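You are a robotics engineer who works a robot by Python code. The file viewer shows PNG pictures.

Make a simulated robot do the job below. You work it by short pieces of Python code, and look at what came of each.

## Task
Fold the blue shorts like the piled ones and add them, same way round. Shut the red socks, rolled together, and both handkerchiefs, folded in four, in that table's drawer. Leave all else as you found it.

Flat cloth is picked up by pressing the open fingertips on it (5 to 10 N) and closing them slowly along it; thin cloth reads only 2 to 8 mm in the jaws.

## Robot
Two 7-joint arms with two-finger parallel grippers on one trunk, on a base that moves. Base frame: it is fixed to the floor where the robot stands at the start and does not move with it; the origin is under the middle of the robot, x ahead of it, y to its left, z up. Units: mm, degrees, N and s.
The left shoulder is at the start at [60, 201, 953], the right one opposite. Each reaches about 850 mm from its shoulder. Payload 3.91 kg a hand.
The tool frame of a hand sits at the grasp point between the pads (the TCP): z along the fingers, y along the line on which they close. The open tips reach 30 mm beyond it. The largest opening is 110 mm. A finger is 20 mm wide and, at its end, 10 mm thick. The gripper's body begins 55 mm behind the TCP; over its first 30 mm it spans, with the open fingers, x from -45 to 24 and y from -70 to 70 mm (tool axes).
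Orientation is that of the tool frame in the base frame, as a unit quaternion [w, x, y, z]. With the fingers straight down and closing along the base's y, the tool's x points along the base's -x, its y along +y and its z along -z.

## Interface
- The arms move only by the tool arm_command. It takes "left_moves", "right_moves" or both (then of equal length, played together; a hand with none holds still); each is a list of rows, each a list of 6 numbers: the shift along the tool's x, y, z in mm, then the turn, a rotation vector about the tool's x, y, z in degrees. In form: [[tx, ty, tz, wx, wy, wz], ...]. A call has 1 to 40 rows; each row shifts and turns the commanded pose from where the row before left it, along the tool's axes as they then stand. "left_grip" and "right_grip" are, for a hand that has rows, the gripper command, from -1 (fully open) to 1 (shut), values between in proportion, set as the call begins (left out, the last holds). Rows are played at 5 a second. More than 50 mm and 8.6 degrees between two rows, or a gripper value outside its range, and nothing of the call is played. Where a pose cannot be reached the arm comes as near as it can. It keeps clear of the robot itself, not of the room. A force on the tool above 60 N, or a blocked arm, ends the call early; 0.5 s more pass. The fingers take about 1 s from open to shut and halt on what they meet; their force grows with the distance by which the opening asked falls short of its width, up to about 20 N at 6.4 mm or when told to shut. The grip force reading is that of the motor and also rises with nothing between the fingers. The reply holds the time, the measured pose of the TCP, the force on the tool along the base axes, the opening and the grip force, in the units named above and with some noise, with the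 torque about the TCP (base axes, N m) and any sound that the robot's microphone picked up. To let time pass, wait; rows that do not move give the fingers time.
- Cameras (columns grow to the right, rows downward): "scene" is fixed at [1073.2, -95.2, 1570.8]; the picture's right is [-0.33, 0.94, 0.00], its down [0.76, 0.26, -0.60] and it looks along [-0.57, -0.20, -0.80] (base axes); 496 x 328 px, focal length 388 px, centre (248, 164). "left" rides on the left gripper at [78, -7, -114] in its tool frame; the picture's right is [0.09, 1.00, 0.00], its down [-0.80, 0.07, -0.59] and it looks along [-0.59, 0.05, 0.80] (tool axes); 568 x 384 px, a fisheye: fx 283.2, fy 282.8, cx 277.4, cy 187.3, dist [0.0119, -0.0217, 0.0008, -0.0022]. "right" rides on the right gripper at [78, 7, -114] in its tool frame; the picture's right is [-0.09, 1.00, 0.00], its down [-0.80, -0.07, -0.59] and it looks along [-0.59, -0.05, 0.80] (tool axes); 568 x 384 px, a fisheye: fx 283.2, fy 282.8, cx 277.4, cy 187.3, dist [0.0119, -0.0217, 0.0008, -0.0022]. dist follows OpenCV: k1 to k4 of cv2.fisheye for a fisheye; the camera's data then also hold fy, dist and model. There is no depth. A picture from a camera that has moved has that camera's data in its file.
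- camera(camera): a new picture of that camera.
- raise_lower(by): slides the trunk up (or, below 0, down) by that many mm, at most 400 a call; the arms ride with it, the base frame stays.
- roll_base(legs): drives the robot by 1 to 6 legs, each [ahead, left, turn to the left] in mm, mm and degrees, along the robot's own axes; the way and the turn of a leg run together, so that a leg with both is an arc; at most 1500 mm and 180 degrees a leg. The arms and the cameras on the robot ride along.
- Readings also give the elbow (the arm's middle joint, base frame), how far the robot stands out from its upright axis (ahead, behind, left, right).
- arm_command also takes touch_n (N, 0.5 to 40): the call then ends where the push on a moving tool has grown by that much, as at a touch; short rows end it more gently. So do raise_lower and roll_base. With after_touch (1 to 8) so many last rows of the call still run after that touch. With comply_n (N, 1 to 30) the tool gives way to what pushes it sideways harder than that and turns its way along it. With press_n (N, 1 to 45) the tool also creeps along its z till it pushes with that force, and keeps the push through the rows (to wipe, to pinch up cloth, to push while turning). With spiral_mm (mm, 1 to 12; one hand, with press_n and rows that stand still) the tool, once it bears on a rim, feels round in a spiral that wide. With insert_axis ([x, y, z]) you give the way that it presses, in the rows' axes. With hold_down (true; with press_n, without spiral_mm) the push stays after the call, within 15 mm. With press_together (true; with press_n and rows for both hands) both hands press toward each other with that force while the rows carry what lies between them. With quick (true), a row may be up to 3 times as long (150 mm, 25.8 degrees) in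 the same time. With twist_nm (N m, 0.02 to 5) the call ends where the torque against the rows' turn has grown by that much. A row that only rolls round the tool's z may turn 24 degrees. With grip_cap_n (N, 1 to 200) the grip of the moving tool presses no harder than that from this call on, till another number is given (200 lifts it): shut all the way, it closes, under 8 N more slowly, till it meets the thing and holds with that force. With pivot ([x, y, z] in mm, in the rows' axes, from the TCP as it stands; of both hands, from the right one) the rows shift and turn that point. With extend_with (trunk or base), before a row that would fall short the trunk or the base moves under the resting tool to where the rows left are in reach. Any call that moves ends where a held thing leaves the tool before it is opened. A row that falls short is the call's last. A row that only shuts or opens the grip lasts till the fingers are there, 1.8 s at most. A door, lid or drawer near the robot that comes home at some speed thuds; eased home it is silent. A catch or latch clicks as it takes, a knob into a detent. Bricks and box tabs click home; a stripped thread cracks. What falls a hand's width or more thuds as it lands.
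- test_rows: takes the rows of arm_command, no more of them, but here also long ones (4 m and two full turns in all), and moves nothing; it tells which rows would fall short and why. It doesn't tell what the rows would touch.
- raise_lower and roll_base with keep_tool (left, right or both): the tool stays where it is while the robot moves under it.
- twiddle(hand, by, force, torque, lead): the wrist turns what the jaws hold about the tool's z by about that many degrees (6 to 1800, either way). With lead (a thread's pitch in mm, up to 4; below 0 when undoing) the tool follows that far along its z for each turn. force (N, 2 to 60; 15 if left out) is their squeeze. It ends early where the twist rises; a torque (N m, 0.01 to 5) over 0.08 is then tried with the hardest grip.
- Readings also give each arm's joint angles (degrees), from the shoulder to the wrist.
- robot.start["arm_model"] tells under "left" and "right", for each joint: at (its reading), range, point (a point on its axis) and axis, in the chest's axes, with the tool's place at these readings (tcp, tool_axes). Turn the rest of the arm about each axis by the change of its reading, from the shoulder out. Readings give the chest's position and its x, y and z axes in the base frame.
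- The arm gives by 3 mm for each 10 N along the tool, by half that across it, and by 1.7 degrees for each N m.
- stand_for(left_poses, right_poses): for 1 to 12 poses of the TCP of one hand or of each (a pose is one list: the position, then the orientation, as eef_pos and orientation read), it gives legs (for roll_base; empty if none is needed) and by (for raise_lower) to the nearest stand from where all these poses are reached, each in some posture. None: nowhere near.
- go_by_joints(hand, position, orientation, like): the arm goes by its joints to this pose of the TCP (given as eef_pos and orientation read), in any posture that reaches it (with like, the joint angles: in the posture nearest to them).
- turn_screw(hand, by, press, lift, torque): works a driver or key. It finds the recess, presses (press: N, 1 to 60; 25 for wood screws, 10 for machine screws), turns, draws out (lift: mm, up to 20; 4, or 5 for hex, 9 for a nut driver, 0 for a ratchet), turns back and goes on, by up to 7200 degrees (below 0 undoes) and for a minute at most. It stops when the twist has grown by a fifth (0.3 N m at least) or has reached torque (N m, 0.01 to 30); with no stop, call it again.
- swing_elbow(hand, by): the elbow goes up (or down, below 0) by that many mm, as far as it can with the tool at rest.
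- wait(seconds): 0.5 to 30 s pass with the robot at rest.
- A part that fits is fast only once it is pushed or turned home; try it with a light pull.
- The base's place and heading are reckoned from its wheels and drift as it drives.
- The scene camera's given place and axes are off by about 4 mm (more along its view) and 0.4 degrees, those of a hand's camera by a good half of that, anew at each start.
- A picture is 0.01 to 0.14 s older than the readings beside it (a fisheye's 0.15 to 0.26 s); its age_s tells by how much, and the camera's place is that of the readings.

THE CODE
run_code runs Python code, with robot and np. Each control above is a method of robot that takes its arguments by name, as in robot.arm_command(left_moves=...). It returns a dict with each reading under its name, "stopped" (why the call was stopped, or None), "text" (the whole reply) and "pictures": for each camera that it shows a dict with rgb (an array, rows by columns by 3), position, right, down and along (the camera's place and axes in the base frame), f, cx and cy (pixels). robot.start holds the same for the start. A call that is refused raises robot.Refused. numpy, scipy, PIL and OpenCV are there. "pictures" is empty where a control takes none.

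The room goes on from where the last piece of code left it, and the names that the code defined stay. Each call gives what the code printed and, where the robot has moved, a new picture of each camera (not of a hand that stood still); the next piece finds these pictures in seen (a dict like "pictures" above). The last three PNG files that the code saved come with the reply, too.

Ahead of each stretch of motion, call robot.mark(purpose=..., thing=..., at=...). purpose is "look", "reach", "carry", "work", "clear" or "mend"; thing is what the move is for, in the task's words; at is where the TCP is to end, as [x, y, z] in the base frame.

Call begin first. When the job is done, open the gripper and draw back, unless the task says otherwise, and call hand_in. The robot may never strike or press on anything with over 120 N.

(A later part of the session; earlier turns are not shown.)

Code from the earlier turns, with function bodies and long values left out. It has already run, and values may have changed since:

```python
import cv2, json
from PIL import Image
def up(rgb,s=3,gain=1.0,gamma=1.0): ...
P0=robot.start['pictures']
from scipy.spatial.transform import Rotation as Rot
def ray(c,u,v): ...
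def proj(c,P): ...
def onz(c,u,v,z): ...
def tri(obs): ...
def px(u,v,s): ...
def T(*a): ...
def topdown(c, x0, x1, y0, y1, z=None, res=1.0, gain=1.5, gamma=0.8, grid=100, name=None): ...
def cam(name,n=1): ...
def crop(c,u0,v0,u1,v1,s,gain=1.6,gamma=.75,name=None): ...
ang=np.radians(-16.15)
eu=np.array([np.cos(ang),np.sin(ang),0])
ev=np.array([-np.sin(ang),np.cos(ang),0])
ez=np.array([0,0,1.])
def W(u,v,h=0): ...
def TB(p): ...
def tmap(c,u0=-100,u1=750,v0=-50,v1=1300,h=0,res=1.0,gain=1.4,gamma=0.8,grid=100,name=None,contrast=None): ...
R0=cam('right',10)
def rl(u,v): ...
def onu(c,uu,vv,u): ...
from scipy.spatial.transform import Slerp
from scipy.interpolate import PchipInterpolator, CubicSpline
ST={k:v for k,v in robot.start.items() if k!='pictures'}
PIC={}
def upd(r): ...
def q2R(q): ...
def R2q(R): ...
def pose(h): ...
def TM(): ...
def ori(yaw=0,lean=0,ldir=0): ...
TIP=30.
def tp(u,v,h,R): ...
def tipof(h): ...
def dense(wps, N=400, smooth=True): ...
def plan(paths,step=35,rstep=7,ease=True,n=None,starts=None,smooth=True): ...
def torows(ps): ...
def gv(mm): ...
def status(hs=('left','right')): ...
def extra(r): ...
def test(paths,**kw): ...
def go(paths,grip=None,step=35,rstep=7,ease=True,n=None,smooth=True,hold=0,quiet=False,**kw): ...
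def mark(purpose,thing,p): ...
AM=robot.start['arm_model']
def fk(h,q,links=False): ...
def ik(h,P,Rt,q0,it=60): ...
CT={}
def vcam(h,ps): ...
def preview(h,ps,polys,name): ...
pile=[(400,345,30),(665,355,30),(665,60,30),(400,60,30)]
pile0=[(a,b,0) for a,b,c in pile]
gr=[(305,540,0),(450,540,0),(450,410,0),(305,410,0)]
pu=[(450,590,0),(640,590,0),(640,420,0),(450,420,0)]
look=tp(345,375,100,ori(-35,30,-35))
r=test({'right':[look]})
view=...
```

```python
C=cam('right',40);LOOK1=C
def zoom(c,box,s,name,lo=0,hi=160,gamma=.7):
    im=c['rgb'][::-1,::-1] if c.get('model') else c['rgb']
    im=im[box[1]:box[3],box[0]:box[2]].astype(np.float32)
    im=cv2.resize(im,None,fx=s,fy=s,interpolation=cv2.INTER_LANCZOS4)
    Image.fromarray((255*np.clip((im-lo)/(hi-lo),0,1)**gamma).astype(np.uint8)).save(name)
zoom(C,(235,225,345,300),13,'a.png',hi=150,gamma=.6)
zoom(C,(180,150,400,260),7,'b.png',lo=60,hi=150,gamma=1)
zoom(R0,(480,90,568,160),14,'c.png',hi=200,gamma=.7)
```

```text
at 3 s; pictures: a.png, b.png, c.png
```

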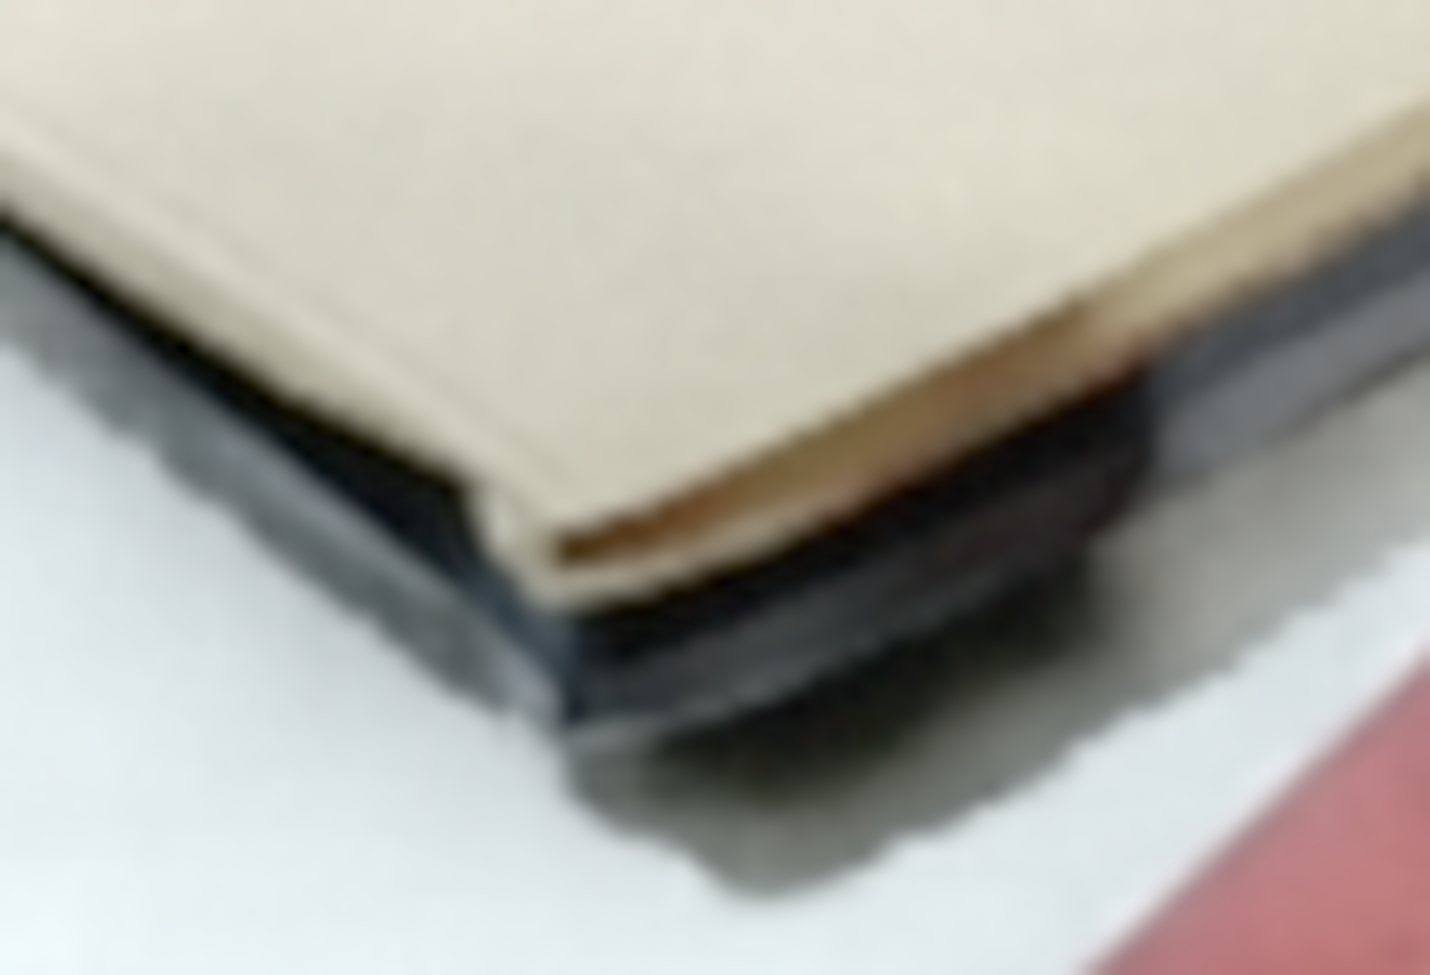

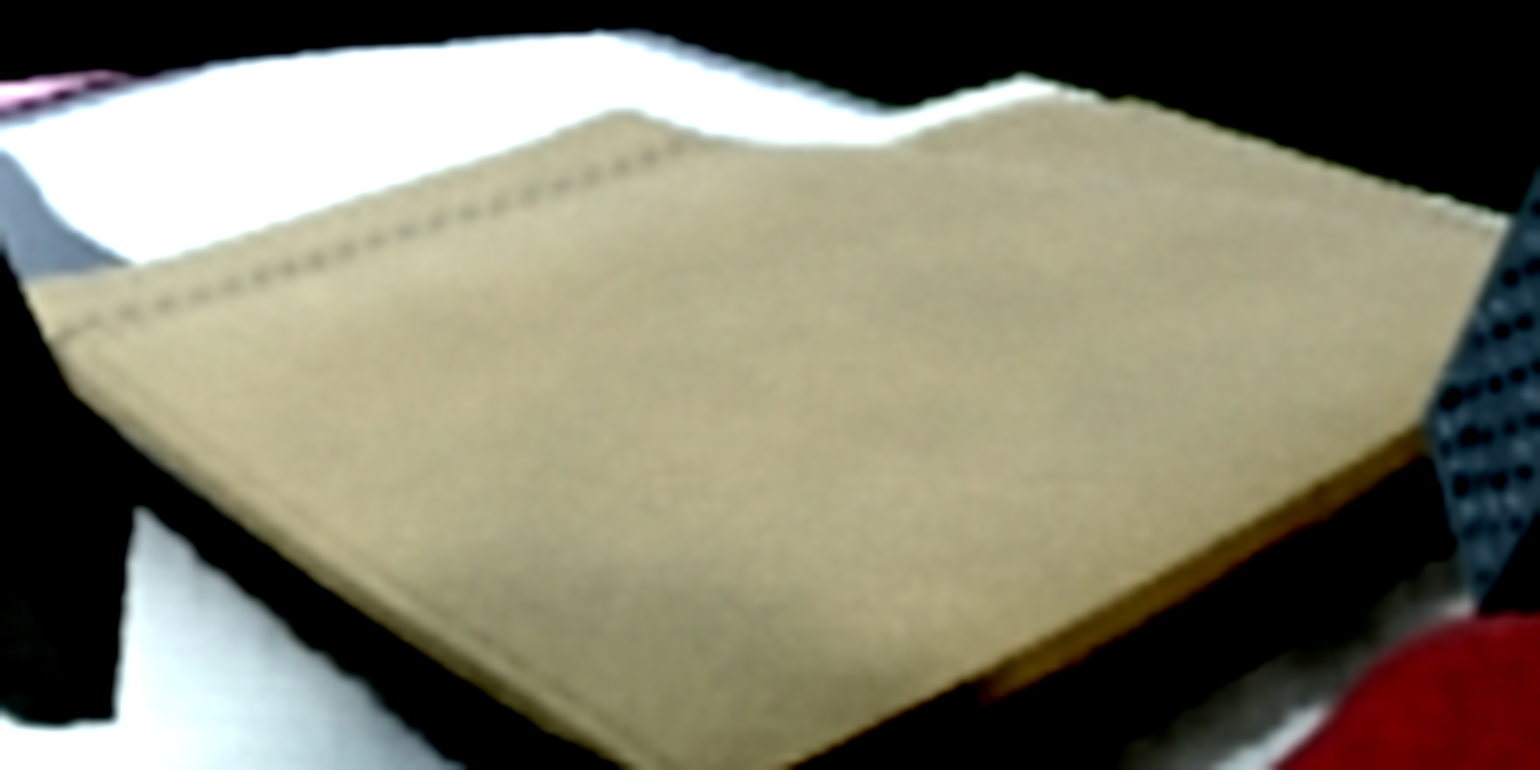

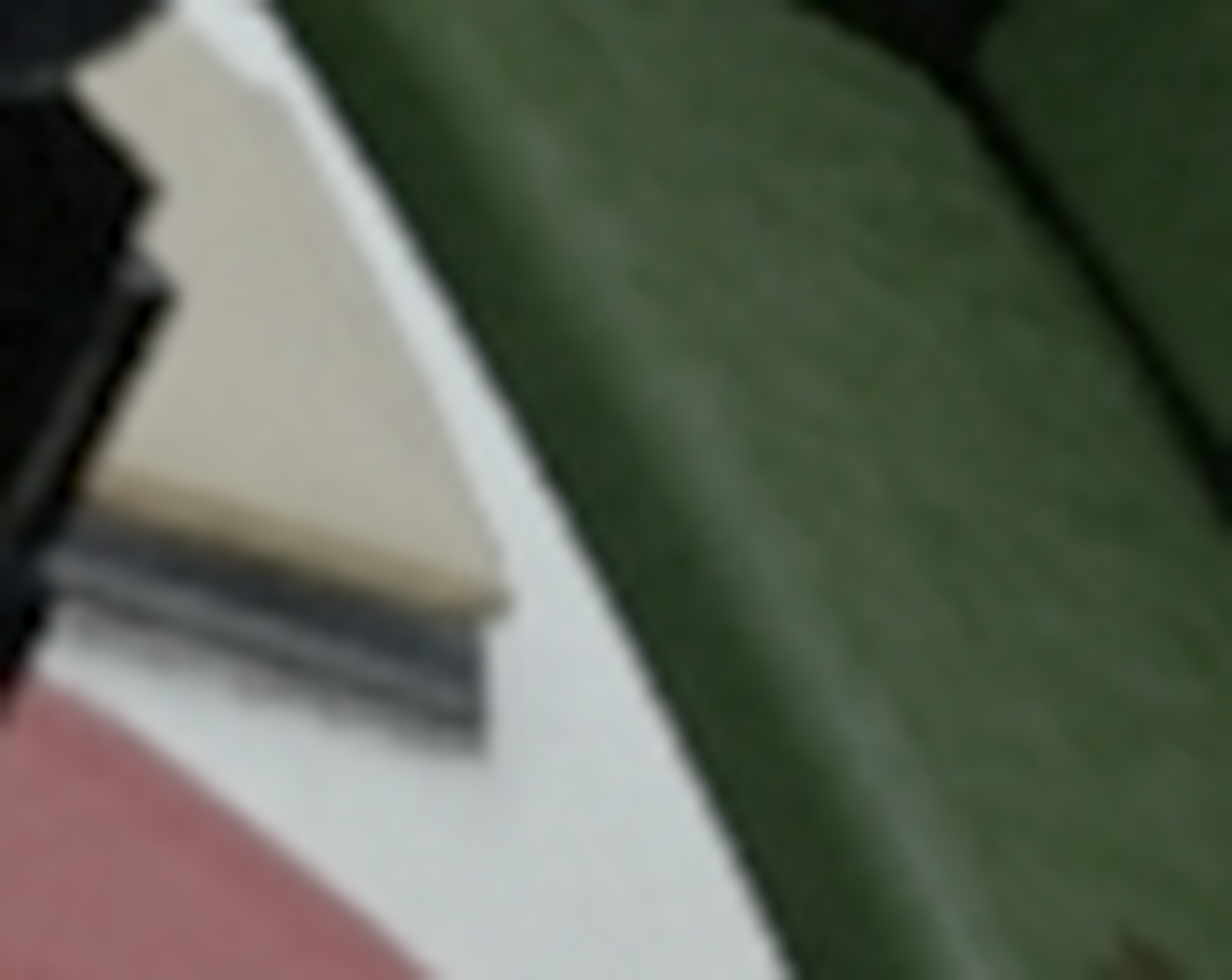

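```python
def chestT(bu,bv,phi,cz):
    R=TM()@Rot.from_euler('z',phi,degrees=True).as_matrix()
    p=W(bu,bv,0);p[2]=cz
    return p,R
def basenow():
    x,y,hd=ST['robot x, y, heading'];t=TB([x,y,0.]);return t[0],t[1],hd-np.degrees(ang),ST['chest position'][2]
QS={'left':[[-30,34,-8,81,-14,74,29],[0,0,0,100,20,84,0],[-60,40,30,70,-30,70,30]],'right':[[30,34,8,81,14,74,-29],[0,0,0,100,-20,84,0],[60,40,-30,70,30,70,-30]]}
def reach(h,ps,b,q0=None):
    c,Rc=chestT(*b);P=Rc.T@(ps[0]-c);Rt=Rc.T@ps[1]
    best=None
    for s in ([q0] if q0 is not None else QS[h]):
        q,e,a=ik(h,P,Rt,s)
        if best is None or e+3*a<best[1]+3*best[2]-.5: best=(q,e,a)
        if e<1 and a<.5: break
    return best
def segd(a,b,c,d):
    t=np.linspace(0,1,14)[:,None];A=a+(b-a)*t;B=c+(d-c)*t
    return np.linalg.norm(A[:,None]-B[None],axis=2).min()
def caps(h,q):
    P,R,pts,ax=fk(h,q,True)
    return [(pts[1],pts[3],55),(pts[3],pts[5],50),(pts[5],P-R[:,2]*90,45),(P-R[:,2]*85+R[:,1]*50,P-R[:,2]*85-R[:,1]*50,35),(P+R@[78,0,-114],P+R@[40,0,-130],25),(P-R[:,2]*60,P+R[:,2]*25,15)]
def clear2(ql,qr):
    return min(segd(a,b,c,d)-r1-r2 for a,b,r1 in caps('left',ql) for c,d,r2 in caps('right',qr))
def chk(b,pl,pr,tag=''):
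    a=reach('left',pl,b);c=reach('right',pr,b)
    print(tag,'L',a[0].round(),round(a[1],1),'R',c[0].round(),round(c[1],1),'clear',round(clear2(a[0],c[0])))
    return a[0],c[0]
print(basenow())
for phi,bu,v0,v1 in [(25,-190,800,520),(30,-170,800,520),(30,-170,780,480),(35,-170,760,480),(20,-170,820,540)]:
    print(phi,bu,v0,v1)
    cz=1125
    chk((bu,v0,phi,cz),tp(65,1205,0,ori()),tp(480,1095,0,ori(10,20,10)),'start')
    chk((bu,v0,phi,cz),tp(65,1100,190,ori()),tp(480,1060,100,ori(10,20,10)),'up')
    chk((bu,v1,phi,cz),tp(65,1100-v0+v1,190,ori()),tp(480,1060-v0+v1,100,ori(10,20,10)),'up2')
    chk((bu,v1,phi,cz),tp(65,700,10,ori(0,20,90)),tp(480,810,10,ori(0,28,40)),'end')
```

```text
(np.float64(-452.7686463367344), np.float64(707.1681786494647), np.float64(15.95), 952.5)
25 -190 800 520
start L [  2.  49. -14. 113. -31.  17.  -7.] 0.1 R [-17.  96. -15.  21. -19.  53.  42.] 0.5 clear 228
up L [-20.  19.  -8. 122. -24.  46.   5.] 0.0 R [-24.  78. -24.  42.  -8.  51.  37.] 0.0 clear 157
up2 L [-20.  19.  -8. 122. -24.  46.   5.] 0.0 R [-24.  78. -24.  42.  -8.  51.  37.] 0.0 clear 157
end L [-57.  68. -19. 121. -44.  21.  64.] 0.0 R [-21.  85. -27.  47.  14.  27.  32.] 0.1 clear 16
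30 -170 800 520
start L [ -1.  51. -14. 113. -32.  18.  -7.] 0.1 R [-22.  88. -31.  42.  -1.  42.  40.] 0.1 clear 221
up L [-22.  20.  -6. 122. -24.  46.   4.] 0.0 R [-24.  71. -26.  56.  -8.  43.  39.] 0.0 clear 158
up2 L [-22.  20.  -6. 122. -24.  46.   4.] 0.0 R [-24.  71. -26.  56.  -8.  43.  39.] 0.0 clear 158
end L [-61.  69. -18. 121. -45.  20.  65.] 0.0 R [-20.  79. -28.  60.  17.  20.  30.] 0.0 clear 22
30 -170 780 480
start L [  2.  50. -13. 110. -31.  20. -11.] 0.0 R [-21.  91. -30.  34.  -2.  47.  41.] 0.1 clear 225
up L [-19.  20.  -7. 121. -24.  47.   1.] 0.0 R [-24.  74. -26.  51.  -8.  47.  40.] 0.0 clear 163
up2 L [-19.  20.  -7. 121. -24.  47.   1.] 0.0 R [-24.  74. -26.  51.  -8.  47.  40.] 0.0 clear 163
end L [-58.  68. -23. 124. -49.  16.  63.] 0.0 R [-22.  85. -31.  50.  16.  26.  36.] 0.1 clear 23
35 -170 760 480
start L [  1.  53. -10. 104. -30.  24. -14.] 0.0 R [-18.  89. -32.  36.  -1.  46.  42.] 0.3 clear 227
up L [-19.  24.  -5. 115. -24.  48.  -3.] 0.0 R [-21.  72. -27.  52.  -8.  46.  41.] 0.0 clear 166
up2 L [-19.  24.  -5. 115. -24.  48.  -3.] 0.0 R [-21.  72. -27.  52.  -8.  46.  41.] 0.0 clear 166
end L [-59.  68. -20. 120. -48.  19.  60.] 0.0 R [-19.  80. -31.  57.  18.  22.  34.] 0.0 clear 30
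20 -170 820 540
start L [  4.  46. -19. 122. -34.  10.  -3.] 0.2 R [-26.  95. -28.  29.  -3.  49.  39.] 0.2 clear 219
up L [-21.  12. -10. 130. -25.  45.  10.] 0.2 R [-29.  77. -24.  47.  -8.  48.  37.] 0.0 clear 155
up2 L [-21.  12. -10. 130. -25.  45.  10.] 0.2 R [-29.  77. -24.  47.  -8.  48.  37.] 0.0 clear 155
end L [-60.  68. -19. 126. -43.  18.  71.] 0.0 R [-26.  85. -27.  52.  15.  25.  31.] 0.1 clear 5
at 3 s; pictures: none, as the robot has not moved
```

```python
cz=1135
for phi,bu,v0,v1 in [(30,-170,790,480),(33,-170,780,460),(35,-170,770,450)]:
    print(phi,bu,v0,v1)
    chk((bu,v0,phi,cz),tp(65,1205,0,ori()),tp(480,1095,0,ori(10,18,10)),'start')
    chk((bu,v1,phi,cz),tp(65,700,10,ori(0,0,90)),tp(480,810,10,ori(0,25,35)),'end')
    chk((bu,v1,phi,cz),tp(65,700,10,ori(0,12,90)),tp(480,810,10,ori(0,25,50)),'end')
    for y in (90,-90):
        chk((bu,v1,phi,cz),tp(272,925,0,ori(y)),tp(272,700,0,ori(y)),'mid%d'%y)
    chk((bu,v1,phi,cz),tp(272,925,300,ori(-90,30)),tp(272,700,300,ori(-90,30)),'midup')
for y in (90,-90):
  for b in [(-170,340,0,cz),(-150,380,-10,cz)]:
    chk(b,tp(650,320,290,ori(y,35)),tp(650,95,290,ori(y,35)),'far%d'%y)
    chk(b,tp(420,320,45,ori(y,50)),tp(420,95,45,ori(y,50)),'near%d'%y)
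```

```text
30 -170 790 480
start L [  1.  52. -14. 111. -32.  17.  -8.] 0.1 R [-19.  91. -29.  34.  -2.  47.  40.] 0.1 clear 229
end L [-35.  60. -17. 125. -34.   6.  29.] 0.0 R [-22.  88. -32.  45.  13.  32.  41.] 0.1 clear 80
end L [-52.  66. -23. 125. -44.   9.  52.] 0.0 R [-17.  85. -24.  45.  14.  31.  34.] 0.0 clear 62
mid90 L [-10.  74. -20.  62.  -1.  47.  65.] 0.0 R [-20.  69.  -5.  85. -25.  35. -21.] 0.1 clear 77
mid-90 L [  6.  73.  13.  62. -41.  53. -95.] 0.0 R [-45.  81. -45.  85.  45.  41. 111.] 0.0 clear 77
midup L [  10.   30.   21.   86.  -26.   42. -103.] 0.0 R [-83.  61. -74.  96.  20.  49. 132.] 0.1 clear 77
33 -170 780 460
start L [ -0.  53. -12. 107. -32.  20. -10.] 0.0 R [-18.  90. -30.  36.  -1.  46.  40.] 0.2 clear 230
end L [-33.  60. -16. 123. -34.   9.  25.] 0.0 R [-20.  88. -33.  43.  13.  33.  43.] 0.1 clear 90
end L [-50.  66. -23. 123. -45.   9.  48.] 0.0 R [-15.  85. -25.  44.  14.  32.  36.] 0.0 clear 71
mid90 L [-10.  77. -19.  55.  -2.  51.  63.] 0.0 R [-18.  69.  -6.  84. -25.  36. -20.] 0.0 clear 77
mid-90 L [  5.  76.  14.  55. -41.  57. -99.] 0.0 R [-44.  81. -46.  84.  46.  41. 112.] 0.0 clear 77
midup L [   9.   35.   23.   81.  -27.   45. -105.] 0.0 R [-82.  63. -76.  94.  22.  51. 132.] 0.1 clear 77
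35 -170 770 450
start L [ -0.  54. -11. 105. -31.  22. -12.] 0.0 R [-16.  89. -30.  36.  -1.  46.  41.] 0.2 clear 231
end L [-32.  60. -15. 121. -34.  10.  22.] 0.1 R [-19.  87. -34.  43.  13.  33.  43.] 0.1 clear 95
end L [-49.  66. -23. 122. -45.  10.  45.] 0.0 R [-14.  85. -26.  44.  14.  32.  36.] 0.0 clear 76
mid90 L [-10.  79. -19.  50.  -2.  54.  63.] 0.0 R [-17.  68.  -6.  84. -24.  36. -19.] 0.0 clear 77
mid-90 L [   3.   79.   14.   50.  -41.   59. -101.] 0.1 R [-43.  81. -47.  84.  46.  42. 113.] 0.0 clear 77
midup L [   8.   37.   24.   77.  -27.   46. -106.] 0.0 R [-81.  64. -77.  94.  23.  52. 132.] 0.1 clear 77
far90 L [-23.  84. -29.   4.  -2.  65. 110.] 26.0 R [  1.  69.  12.  16. -32.  61. -89.] 0.9 clear 89
near90 L [-54.  84. -37.  95.  36. -21. 100.] 0.0 R [-18.  68. -40. 108. -16. -43. -65.] 0.2 clear 21
far90 L [-24.  75. -42.  20.   8.  60. 113.] 0.4 R [ -6.  76.  14.   8. -31.  63. -95.] 10.3 clear 76
near90 L [-56.  85. -42. 101.  40. -21. 107.] 0.0 R [-16.  67. -32. 104. -20. -39. -72.] 0.0 clear 20
far-90 L [-21.  82.  19.   7. -51.  64. -67.] 22.6 R [ -5.  70. -31.  17.  13.  59.  84.] 0.9 clear 88
near-90 L [ -32.   74.  -10.   95. -132.   39.   62.] 0.2 R [ 58.  82.  58. 108.  22. -52. -10.] 0.1 clear 77
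far-90 L [-17.  73.   2.  20. -38.  62. -59.] 0.4 R [ -9.  76. -27.   8.  11.  63.  82.] 10.2 clear 76
near-90 L [ -42.   76.  -25.  101. -128.   34.   79.] 0.1 R [ 50.  81.  55. 104.  25. -45. -13.] 0.0 clear 77
at 3 s; pictures: none, as the robot has not moved
```

```python
def leg_to(bu,bv,phi):
    u,v,p,_=basenow();th=np.radians(phi-p);pr=np.radians(p)
    d=np.array([[np.cos(pr),np.sin(pr)],[-np.sin(pr),np.cos(pr)]])@[bu-u,bv-v]
    if abs(th)>1e-4:
        V=np.array([[np.sin(th),-(1-np.cos(th))],[1-np.cos(th),np.sin(th)]])/th
        d=np.linalg.solve(V,d)
    return [float(d[0]),float(d[1]),float(phi-p)]
def roll(bu,bv,phi,**kw):
    l=leg_to(bu,bv,phi);print('leg',np.round(l,1))
    r=upd(robot.roll_base(legs=[l],**kw));extra(r)
    if r['stopped']:print('STOPPED',r['stopped'])
    print('base',np.round(basenow(),1));return r
mark('reach','blue shorts',W(480,1095,30))
r=upd(robot.raise_lower(by=180));extra(r);status()
roll(-172,785,32);status()
```

```text
left tip [ -3.8 899.3 310.2] F [0.2, 0.1, -0.2] gap 110.0 grip 0.1 q [-31.  34.  -8.  81. -14.  74.  29.]
  right tip [345.4 374.4 278.8] F [-0.7, -0.4, 0.8] gap 110.0 grip 0.1 q [ 16.  50.  -8.  40. -30.  59.  37.]
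  t 5.6 base [0.8, -0.8, -0.2] chest z 1132.2
leg [289.1 -43.1  16. ]
base [-167.1  788.2   32.2 1132.2]
  left tip [ 216.6 1097.4  310.4] F [0.2, 0.1, -0.2] gap 110.0 grip 0.0 q [-31.  34.  -8.  81. -14.  74.  29.]
  right tip [697.  689.2 279. ] F [-0.8, 0.0, 0.7] gap 110.0 grip 0.0 q [ 16.  50.  -8.  39. -30.  59.  37.]
  t 8.0 base [297.7, -2.4, 16.1] chest z 1132.2
at 8 s; pictures: scene, right, left
```

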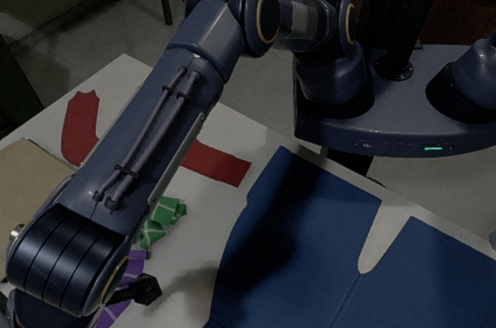

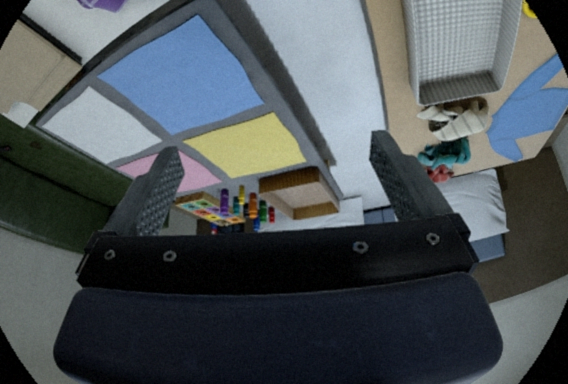

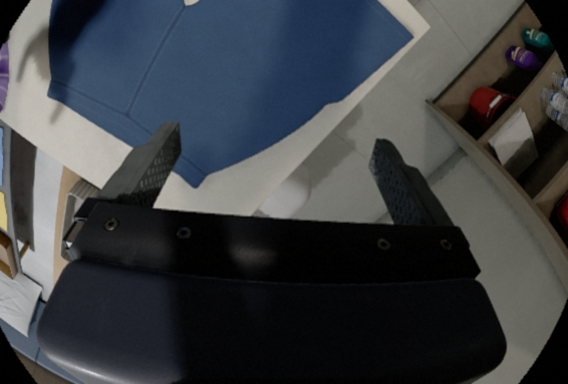

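```python
L1=cam('left',8);R1=cam('right',8)
tmap(L1,-50,750,550,1350,h=0,res=.7,name='a.png',gain=1.4,grid=50)
tmap(R1,350,800,-50,700,h=25,res=.6,name='b.png',gain=1.4,grid=50)
view(R1,name='c.png')
```

```text
at 8 s; pictures: a.png, b.png, c.png
```

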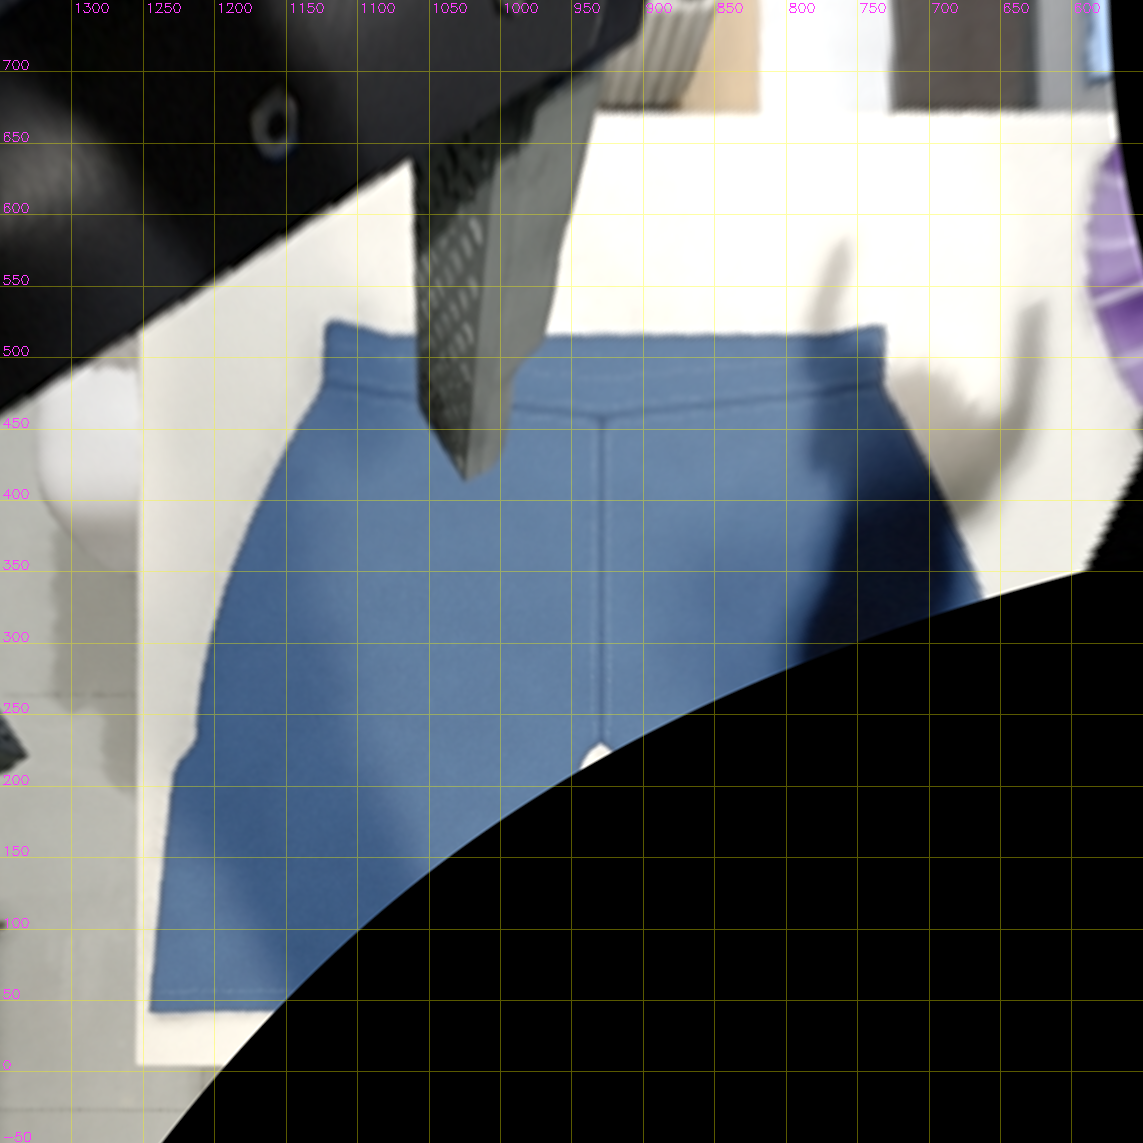

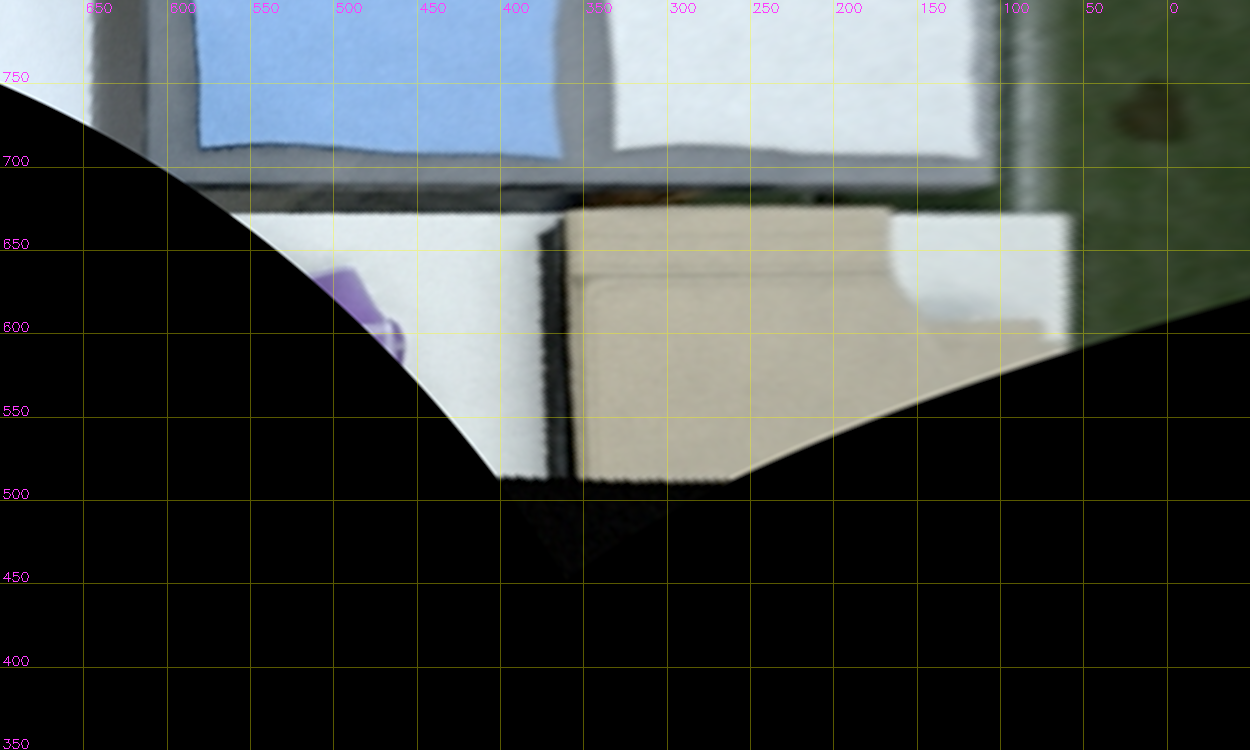

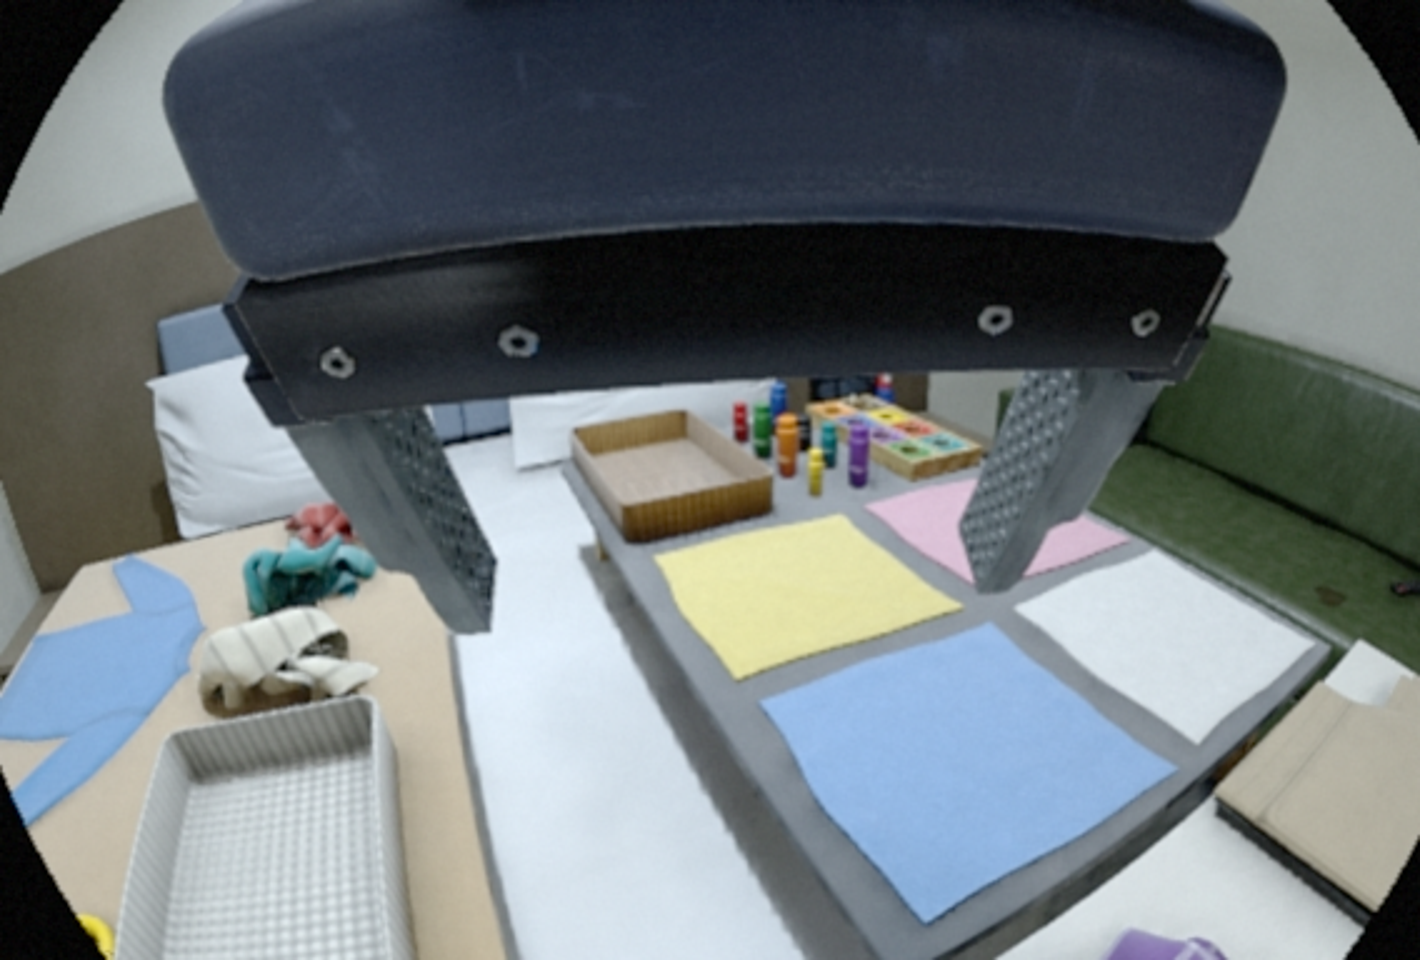

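```python
RL=ori(0);RR=ori(6,20,6)
pl=[tp(72,1208,70,RL),tp(72,1208,14,RL)];pr=[tp(490,1080,70,RR),tp(492,1088,16,RR)]
r=test({'left':pl,'right':pr},step=45,rstep=8)
if 'every row' in r['text']:
    mark('reach','blue shorts',pl[-1][0])
    go({'left':pl,'right':pr},grip={'left':48,'right':48},step=45,rstep=8)
    Z=[0.]*6
    r=upd(robot.arm_command(left_moves=[Z]*3,right_moves=[Z]*3,press_n=7));extra(r);print(r['stopped']);status()
```

```text
every row is in reach
  >> left joints allow a turn about the tool's z of: [190.0, -270.0]
  >> right joints allow a turn about the tool's z of: [130.0, -240.0]
  left tip [  71.3 1207.4   14.7] F [0.1, 0.2, -0.2] gap 47.6 grip 0.1 q [ -2.  50. -14. 111. -29.  20. -12.]
  right tip [ 490.6 1088.2   17.5] F [-0.3, 0.0, 0.5] gap 48.4 grip 0.1 q [-12.  82.  -6.  44. -36.  46.  59.]
  t 11.9 base [297.7, -2.4, 16.1] chest z 1133.1
  >> left joints allow a turn about the tool's z of: [190.0, -270.0]
  >> right joints allow a turn about the tool's z of: [130.0, -240.0]
None
  left tip [  71.8 1207.7    8. ] F [0.2, 0.4, -0.1] gap 47.6 grip 0.0 q [ -2.  51. -14. 111. -29.  19. -11.]
  right tip [ 492.8 1088.7   10.7] F [-0.5, 0.2, 0.6] gap 48.4 grip 0.0 q [-12.  84.  -6.  43. -36.  46.  58.]
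  t 12.9 base [297.7, -2.4, 16.1] chest z 1133.1
at 13 s; pictures: scene, right, left
```

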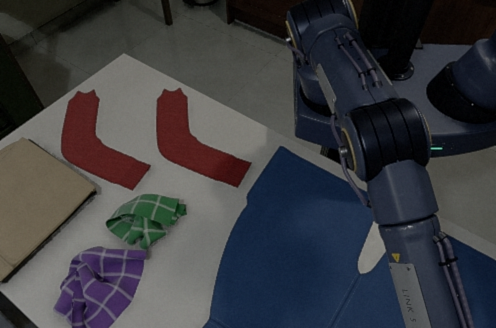

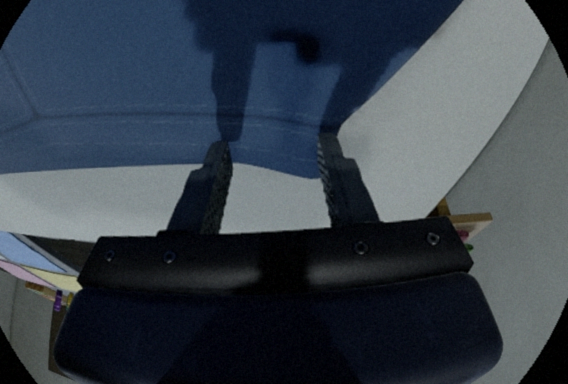

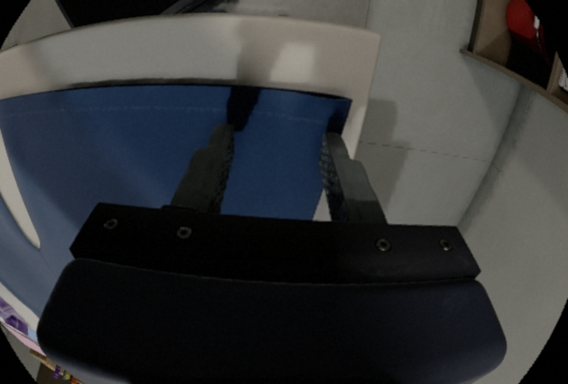

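```python
def extra(r):
    known=('time_s','left_','right_','trunk travel','robot x','stands out','chest ','left joints allow','right joints allow')
    for l in r['text'].split('\n'):
        if l.strip() and not l.startswith(known): print('  >>',l)
def cmd(**kw):
    r=upd(robot.arm_command(**kw));extra(r)
    if r['stopped']:print('STOPPED',r['stopped'])
    return r
cmd(left_moves=[[0,-1.5,0,0,0,0]]+[Z]*6,right_moves=[[0,-3,0,0,0,0]]+[Z]*6,press_n=7);status()
def both(name='a.png',s=1.6,gain=1.6,gamma=.6,n=3,hs=('left','right')):
    ims=[np.array(up(cam(h,n)['rgb'][::-1,::-1],s,gain,gamma)) for h in hs]
    Image.fromarray(np.hstack(ims)).save(name)
both()
```

```text
left tip [  71.1 1206.4   -4.7] F [-0.5, -0.5, 8.2] gap 47.6 grip 0.1 q [ -2.  53. -14. 110. -29.  17. -11.]
  right tip [ 4.9770e+02  1.0862e+03 -4.0000e-01] F [-2.2, 0.7, 3.6] gap 48.4 grip 0.0 q [-11.  85.  -6.  40. -36.  46.  57.]
  t 14.8 base [297.7, -2.4, 16.1] chest z 1133.3
at 15 s; pictures: scene, right, left, a.png
```

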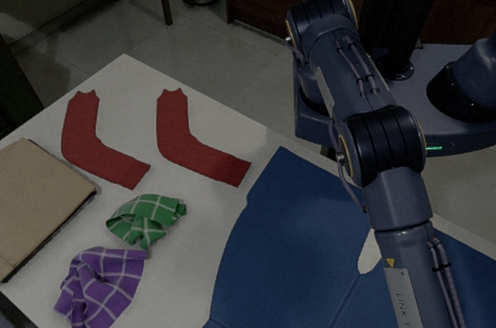

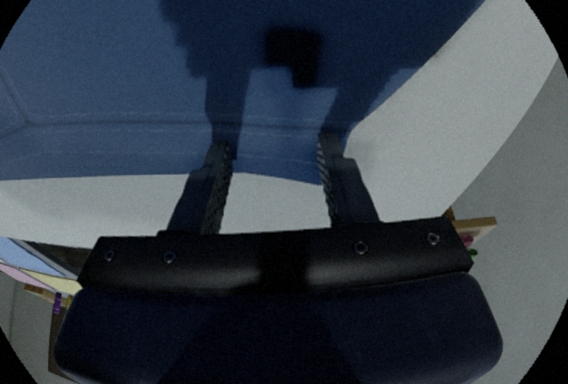

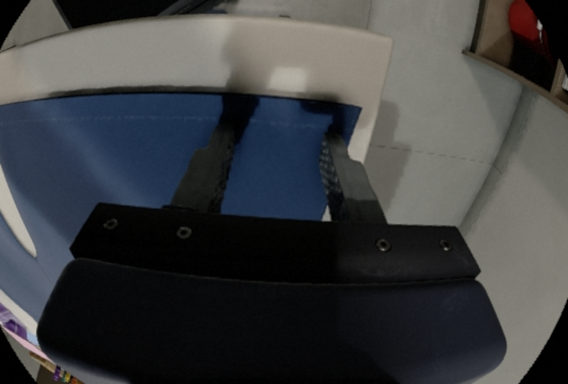

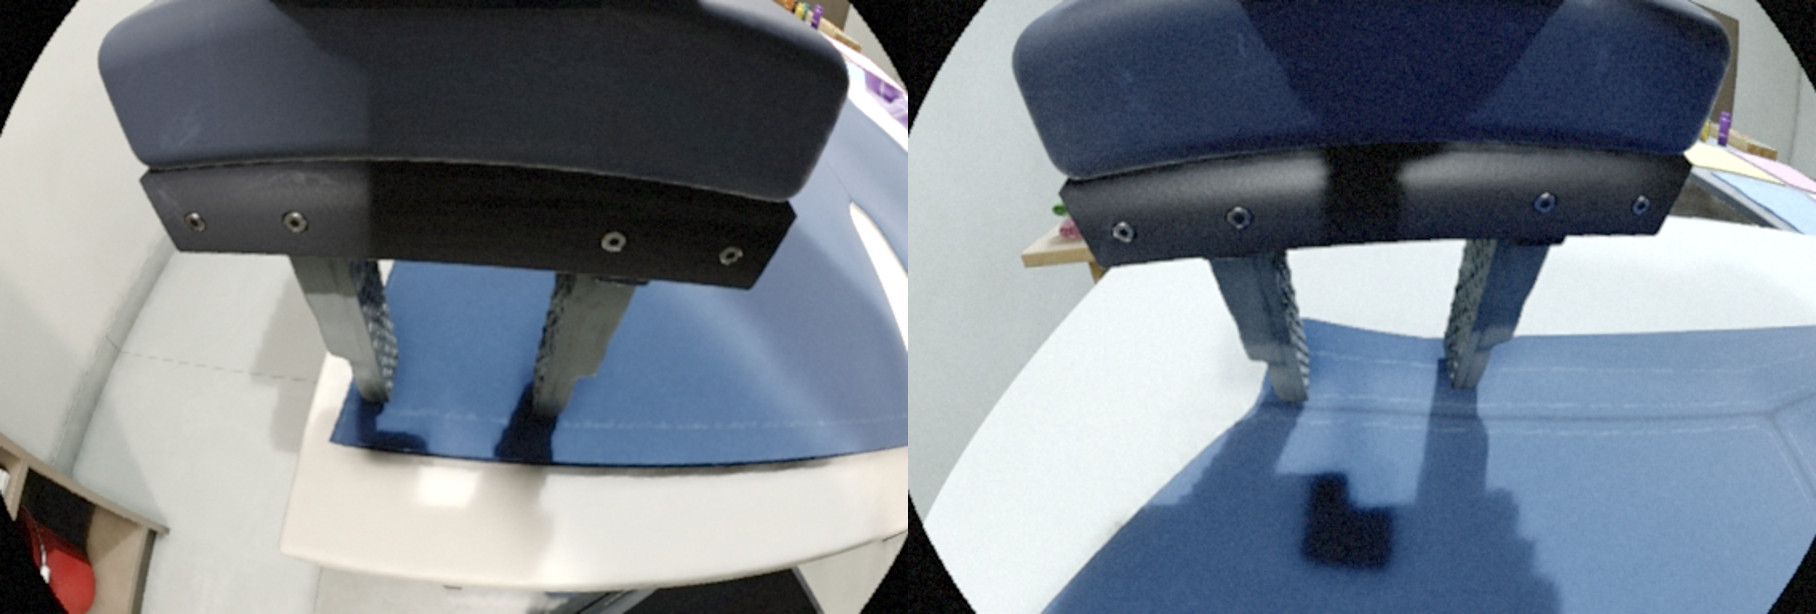

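```python
mark('work','blue shorts',pose('right')[0])
cmd(left_moves=[Z]*2,right_moves=[Z]*2,press_n=7.5);status()
cmd(left_moves=[Z]*5,right_moves=[Z]*5,press_n=7,left_grip=1,right_grip=1,grip_cap_n=7.5);status()
both()
```

```text
left tip [  71.1 1206.5   -4.7] F [-0.6, -0.5, 7.6] gap 47.6 grip 0.0 q [ -2.  53. -14. 110. -29.  17. -11.]
  right tip [ 4.9760e+02  1.0862e+03 -7.0000e-01] F [-2.7, 1.0, 6.5] gap 48.4 grip 0.1 q [-11.  85.  -6.  40. -36.  46.  57.]
  t 15.3 base [297.7, -2.4, 16.1] chest z 1133.2
  left tip [  72.7 1206.4   -4.5] F [0.1, -1.9, 7.7] gap 11.2 grip 7.1 q [ -2.  53. -14. 110. -29.  17. -11.]
  right tip [ 4.9810e+02  1.0869e+03 -5.0000e-01] F [-1.0, 1.0, 5.8] gap 6.8 grip 7.1 q [-11.  86.  -6.  40. -36.  46.  57.]
  t 20.6 base [297.7, -2.4, 16.1] chest z 1133.1
at 21 s; pictures: scene, right, left, a.png
```

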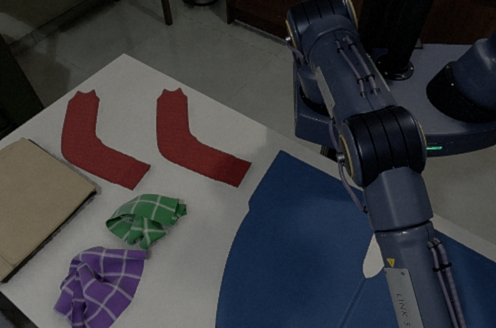

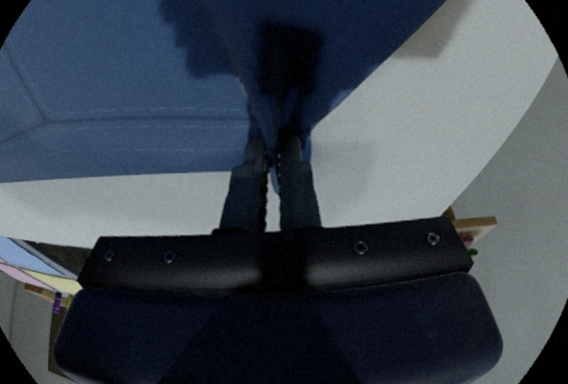

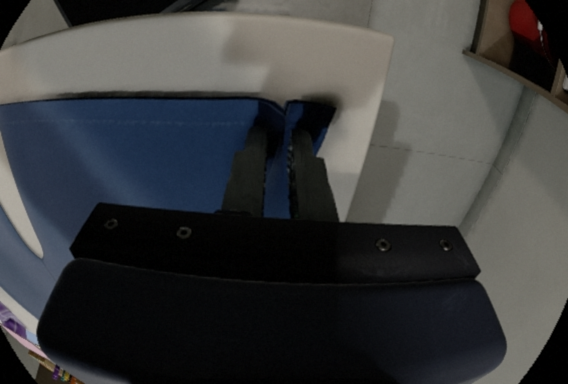

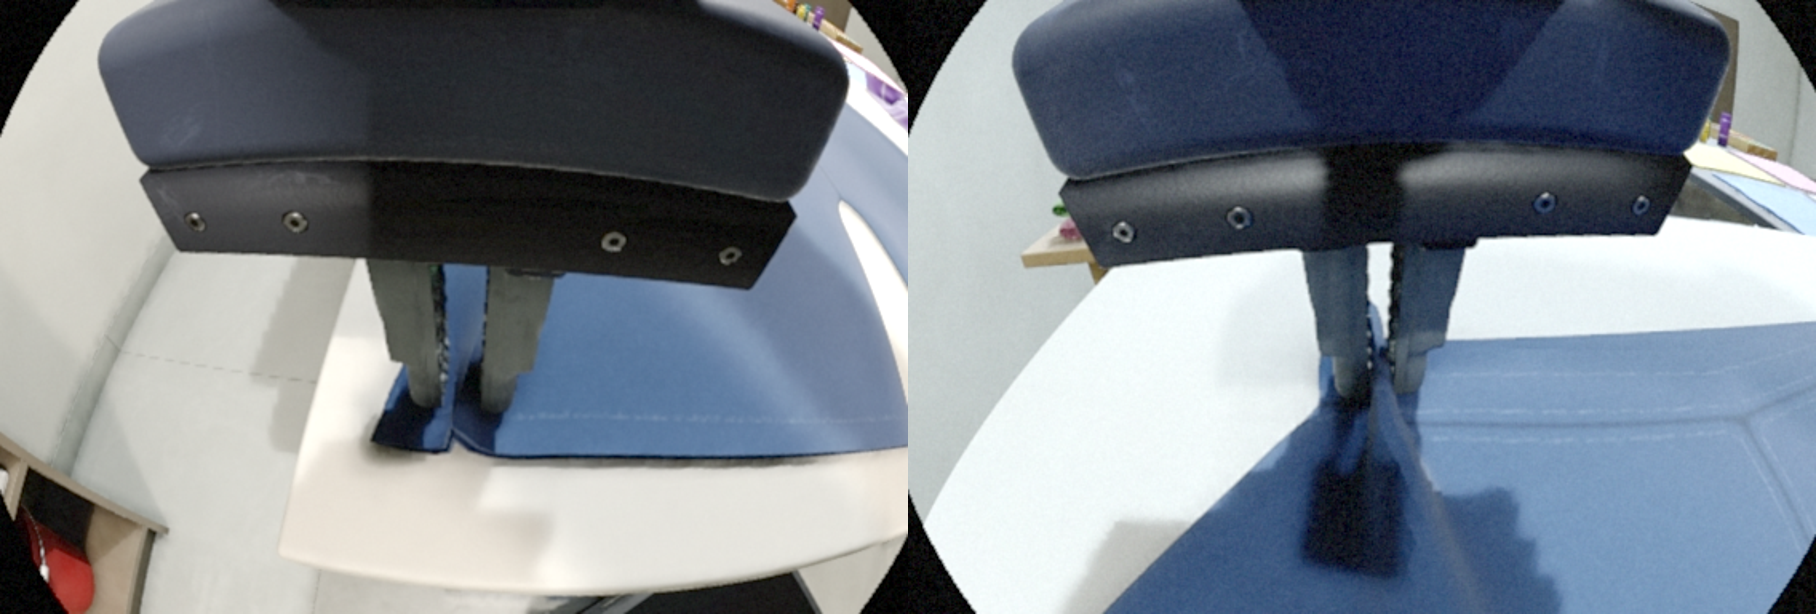

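```python
ZT=794.
S1=cam('scene',4);L2=cam('left',4);R2=cam('right',4)
tmap(S1,-50,600,550,1300,h=2,res=.8,name='a.png',grid=50)
a=tmap(L2,-50,600,750,1300,h=2,res=.8,grid=50,gain=1.8);b=tmap(R2,-50,600,750,1300,h=2,res=.8,grid=50,gain=1.8)
Image.fromarray(np.hstack([a,b])).save('b.png')
```

```text
at 21 s; pictures: a.png, b.png
```

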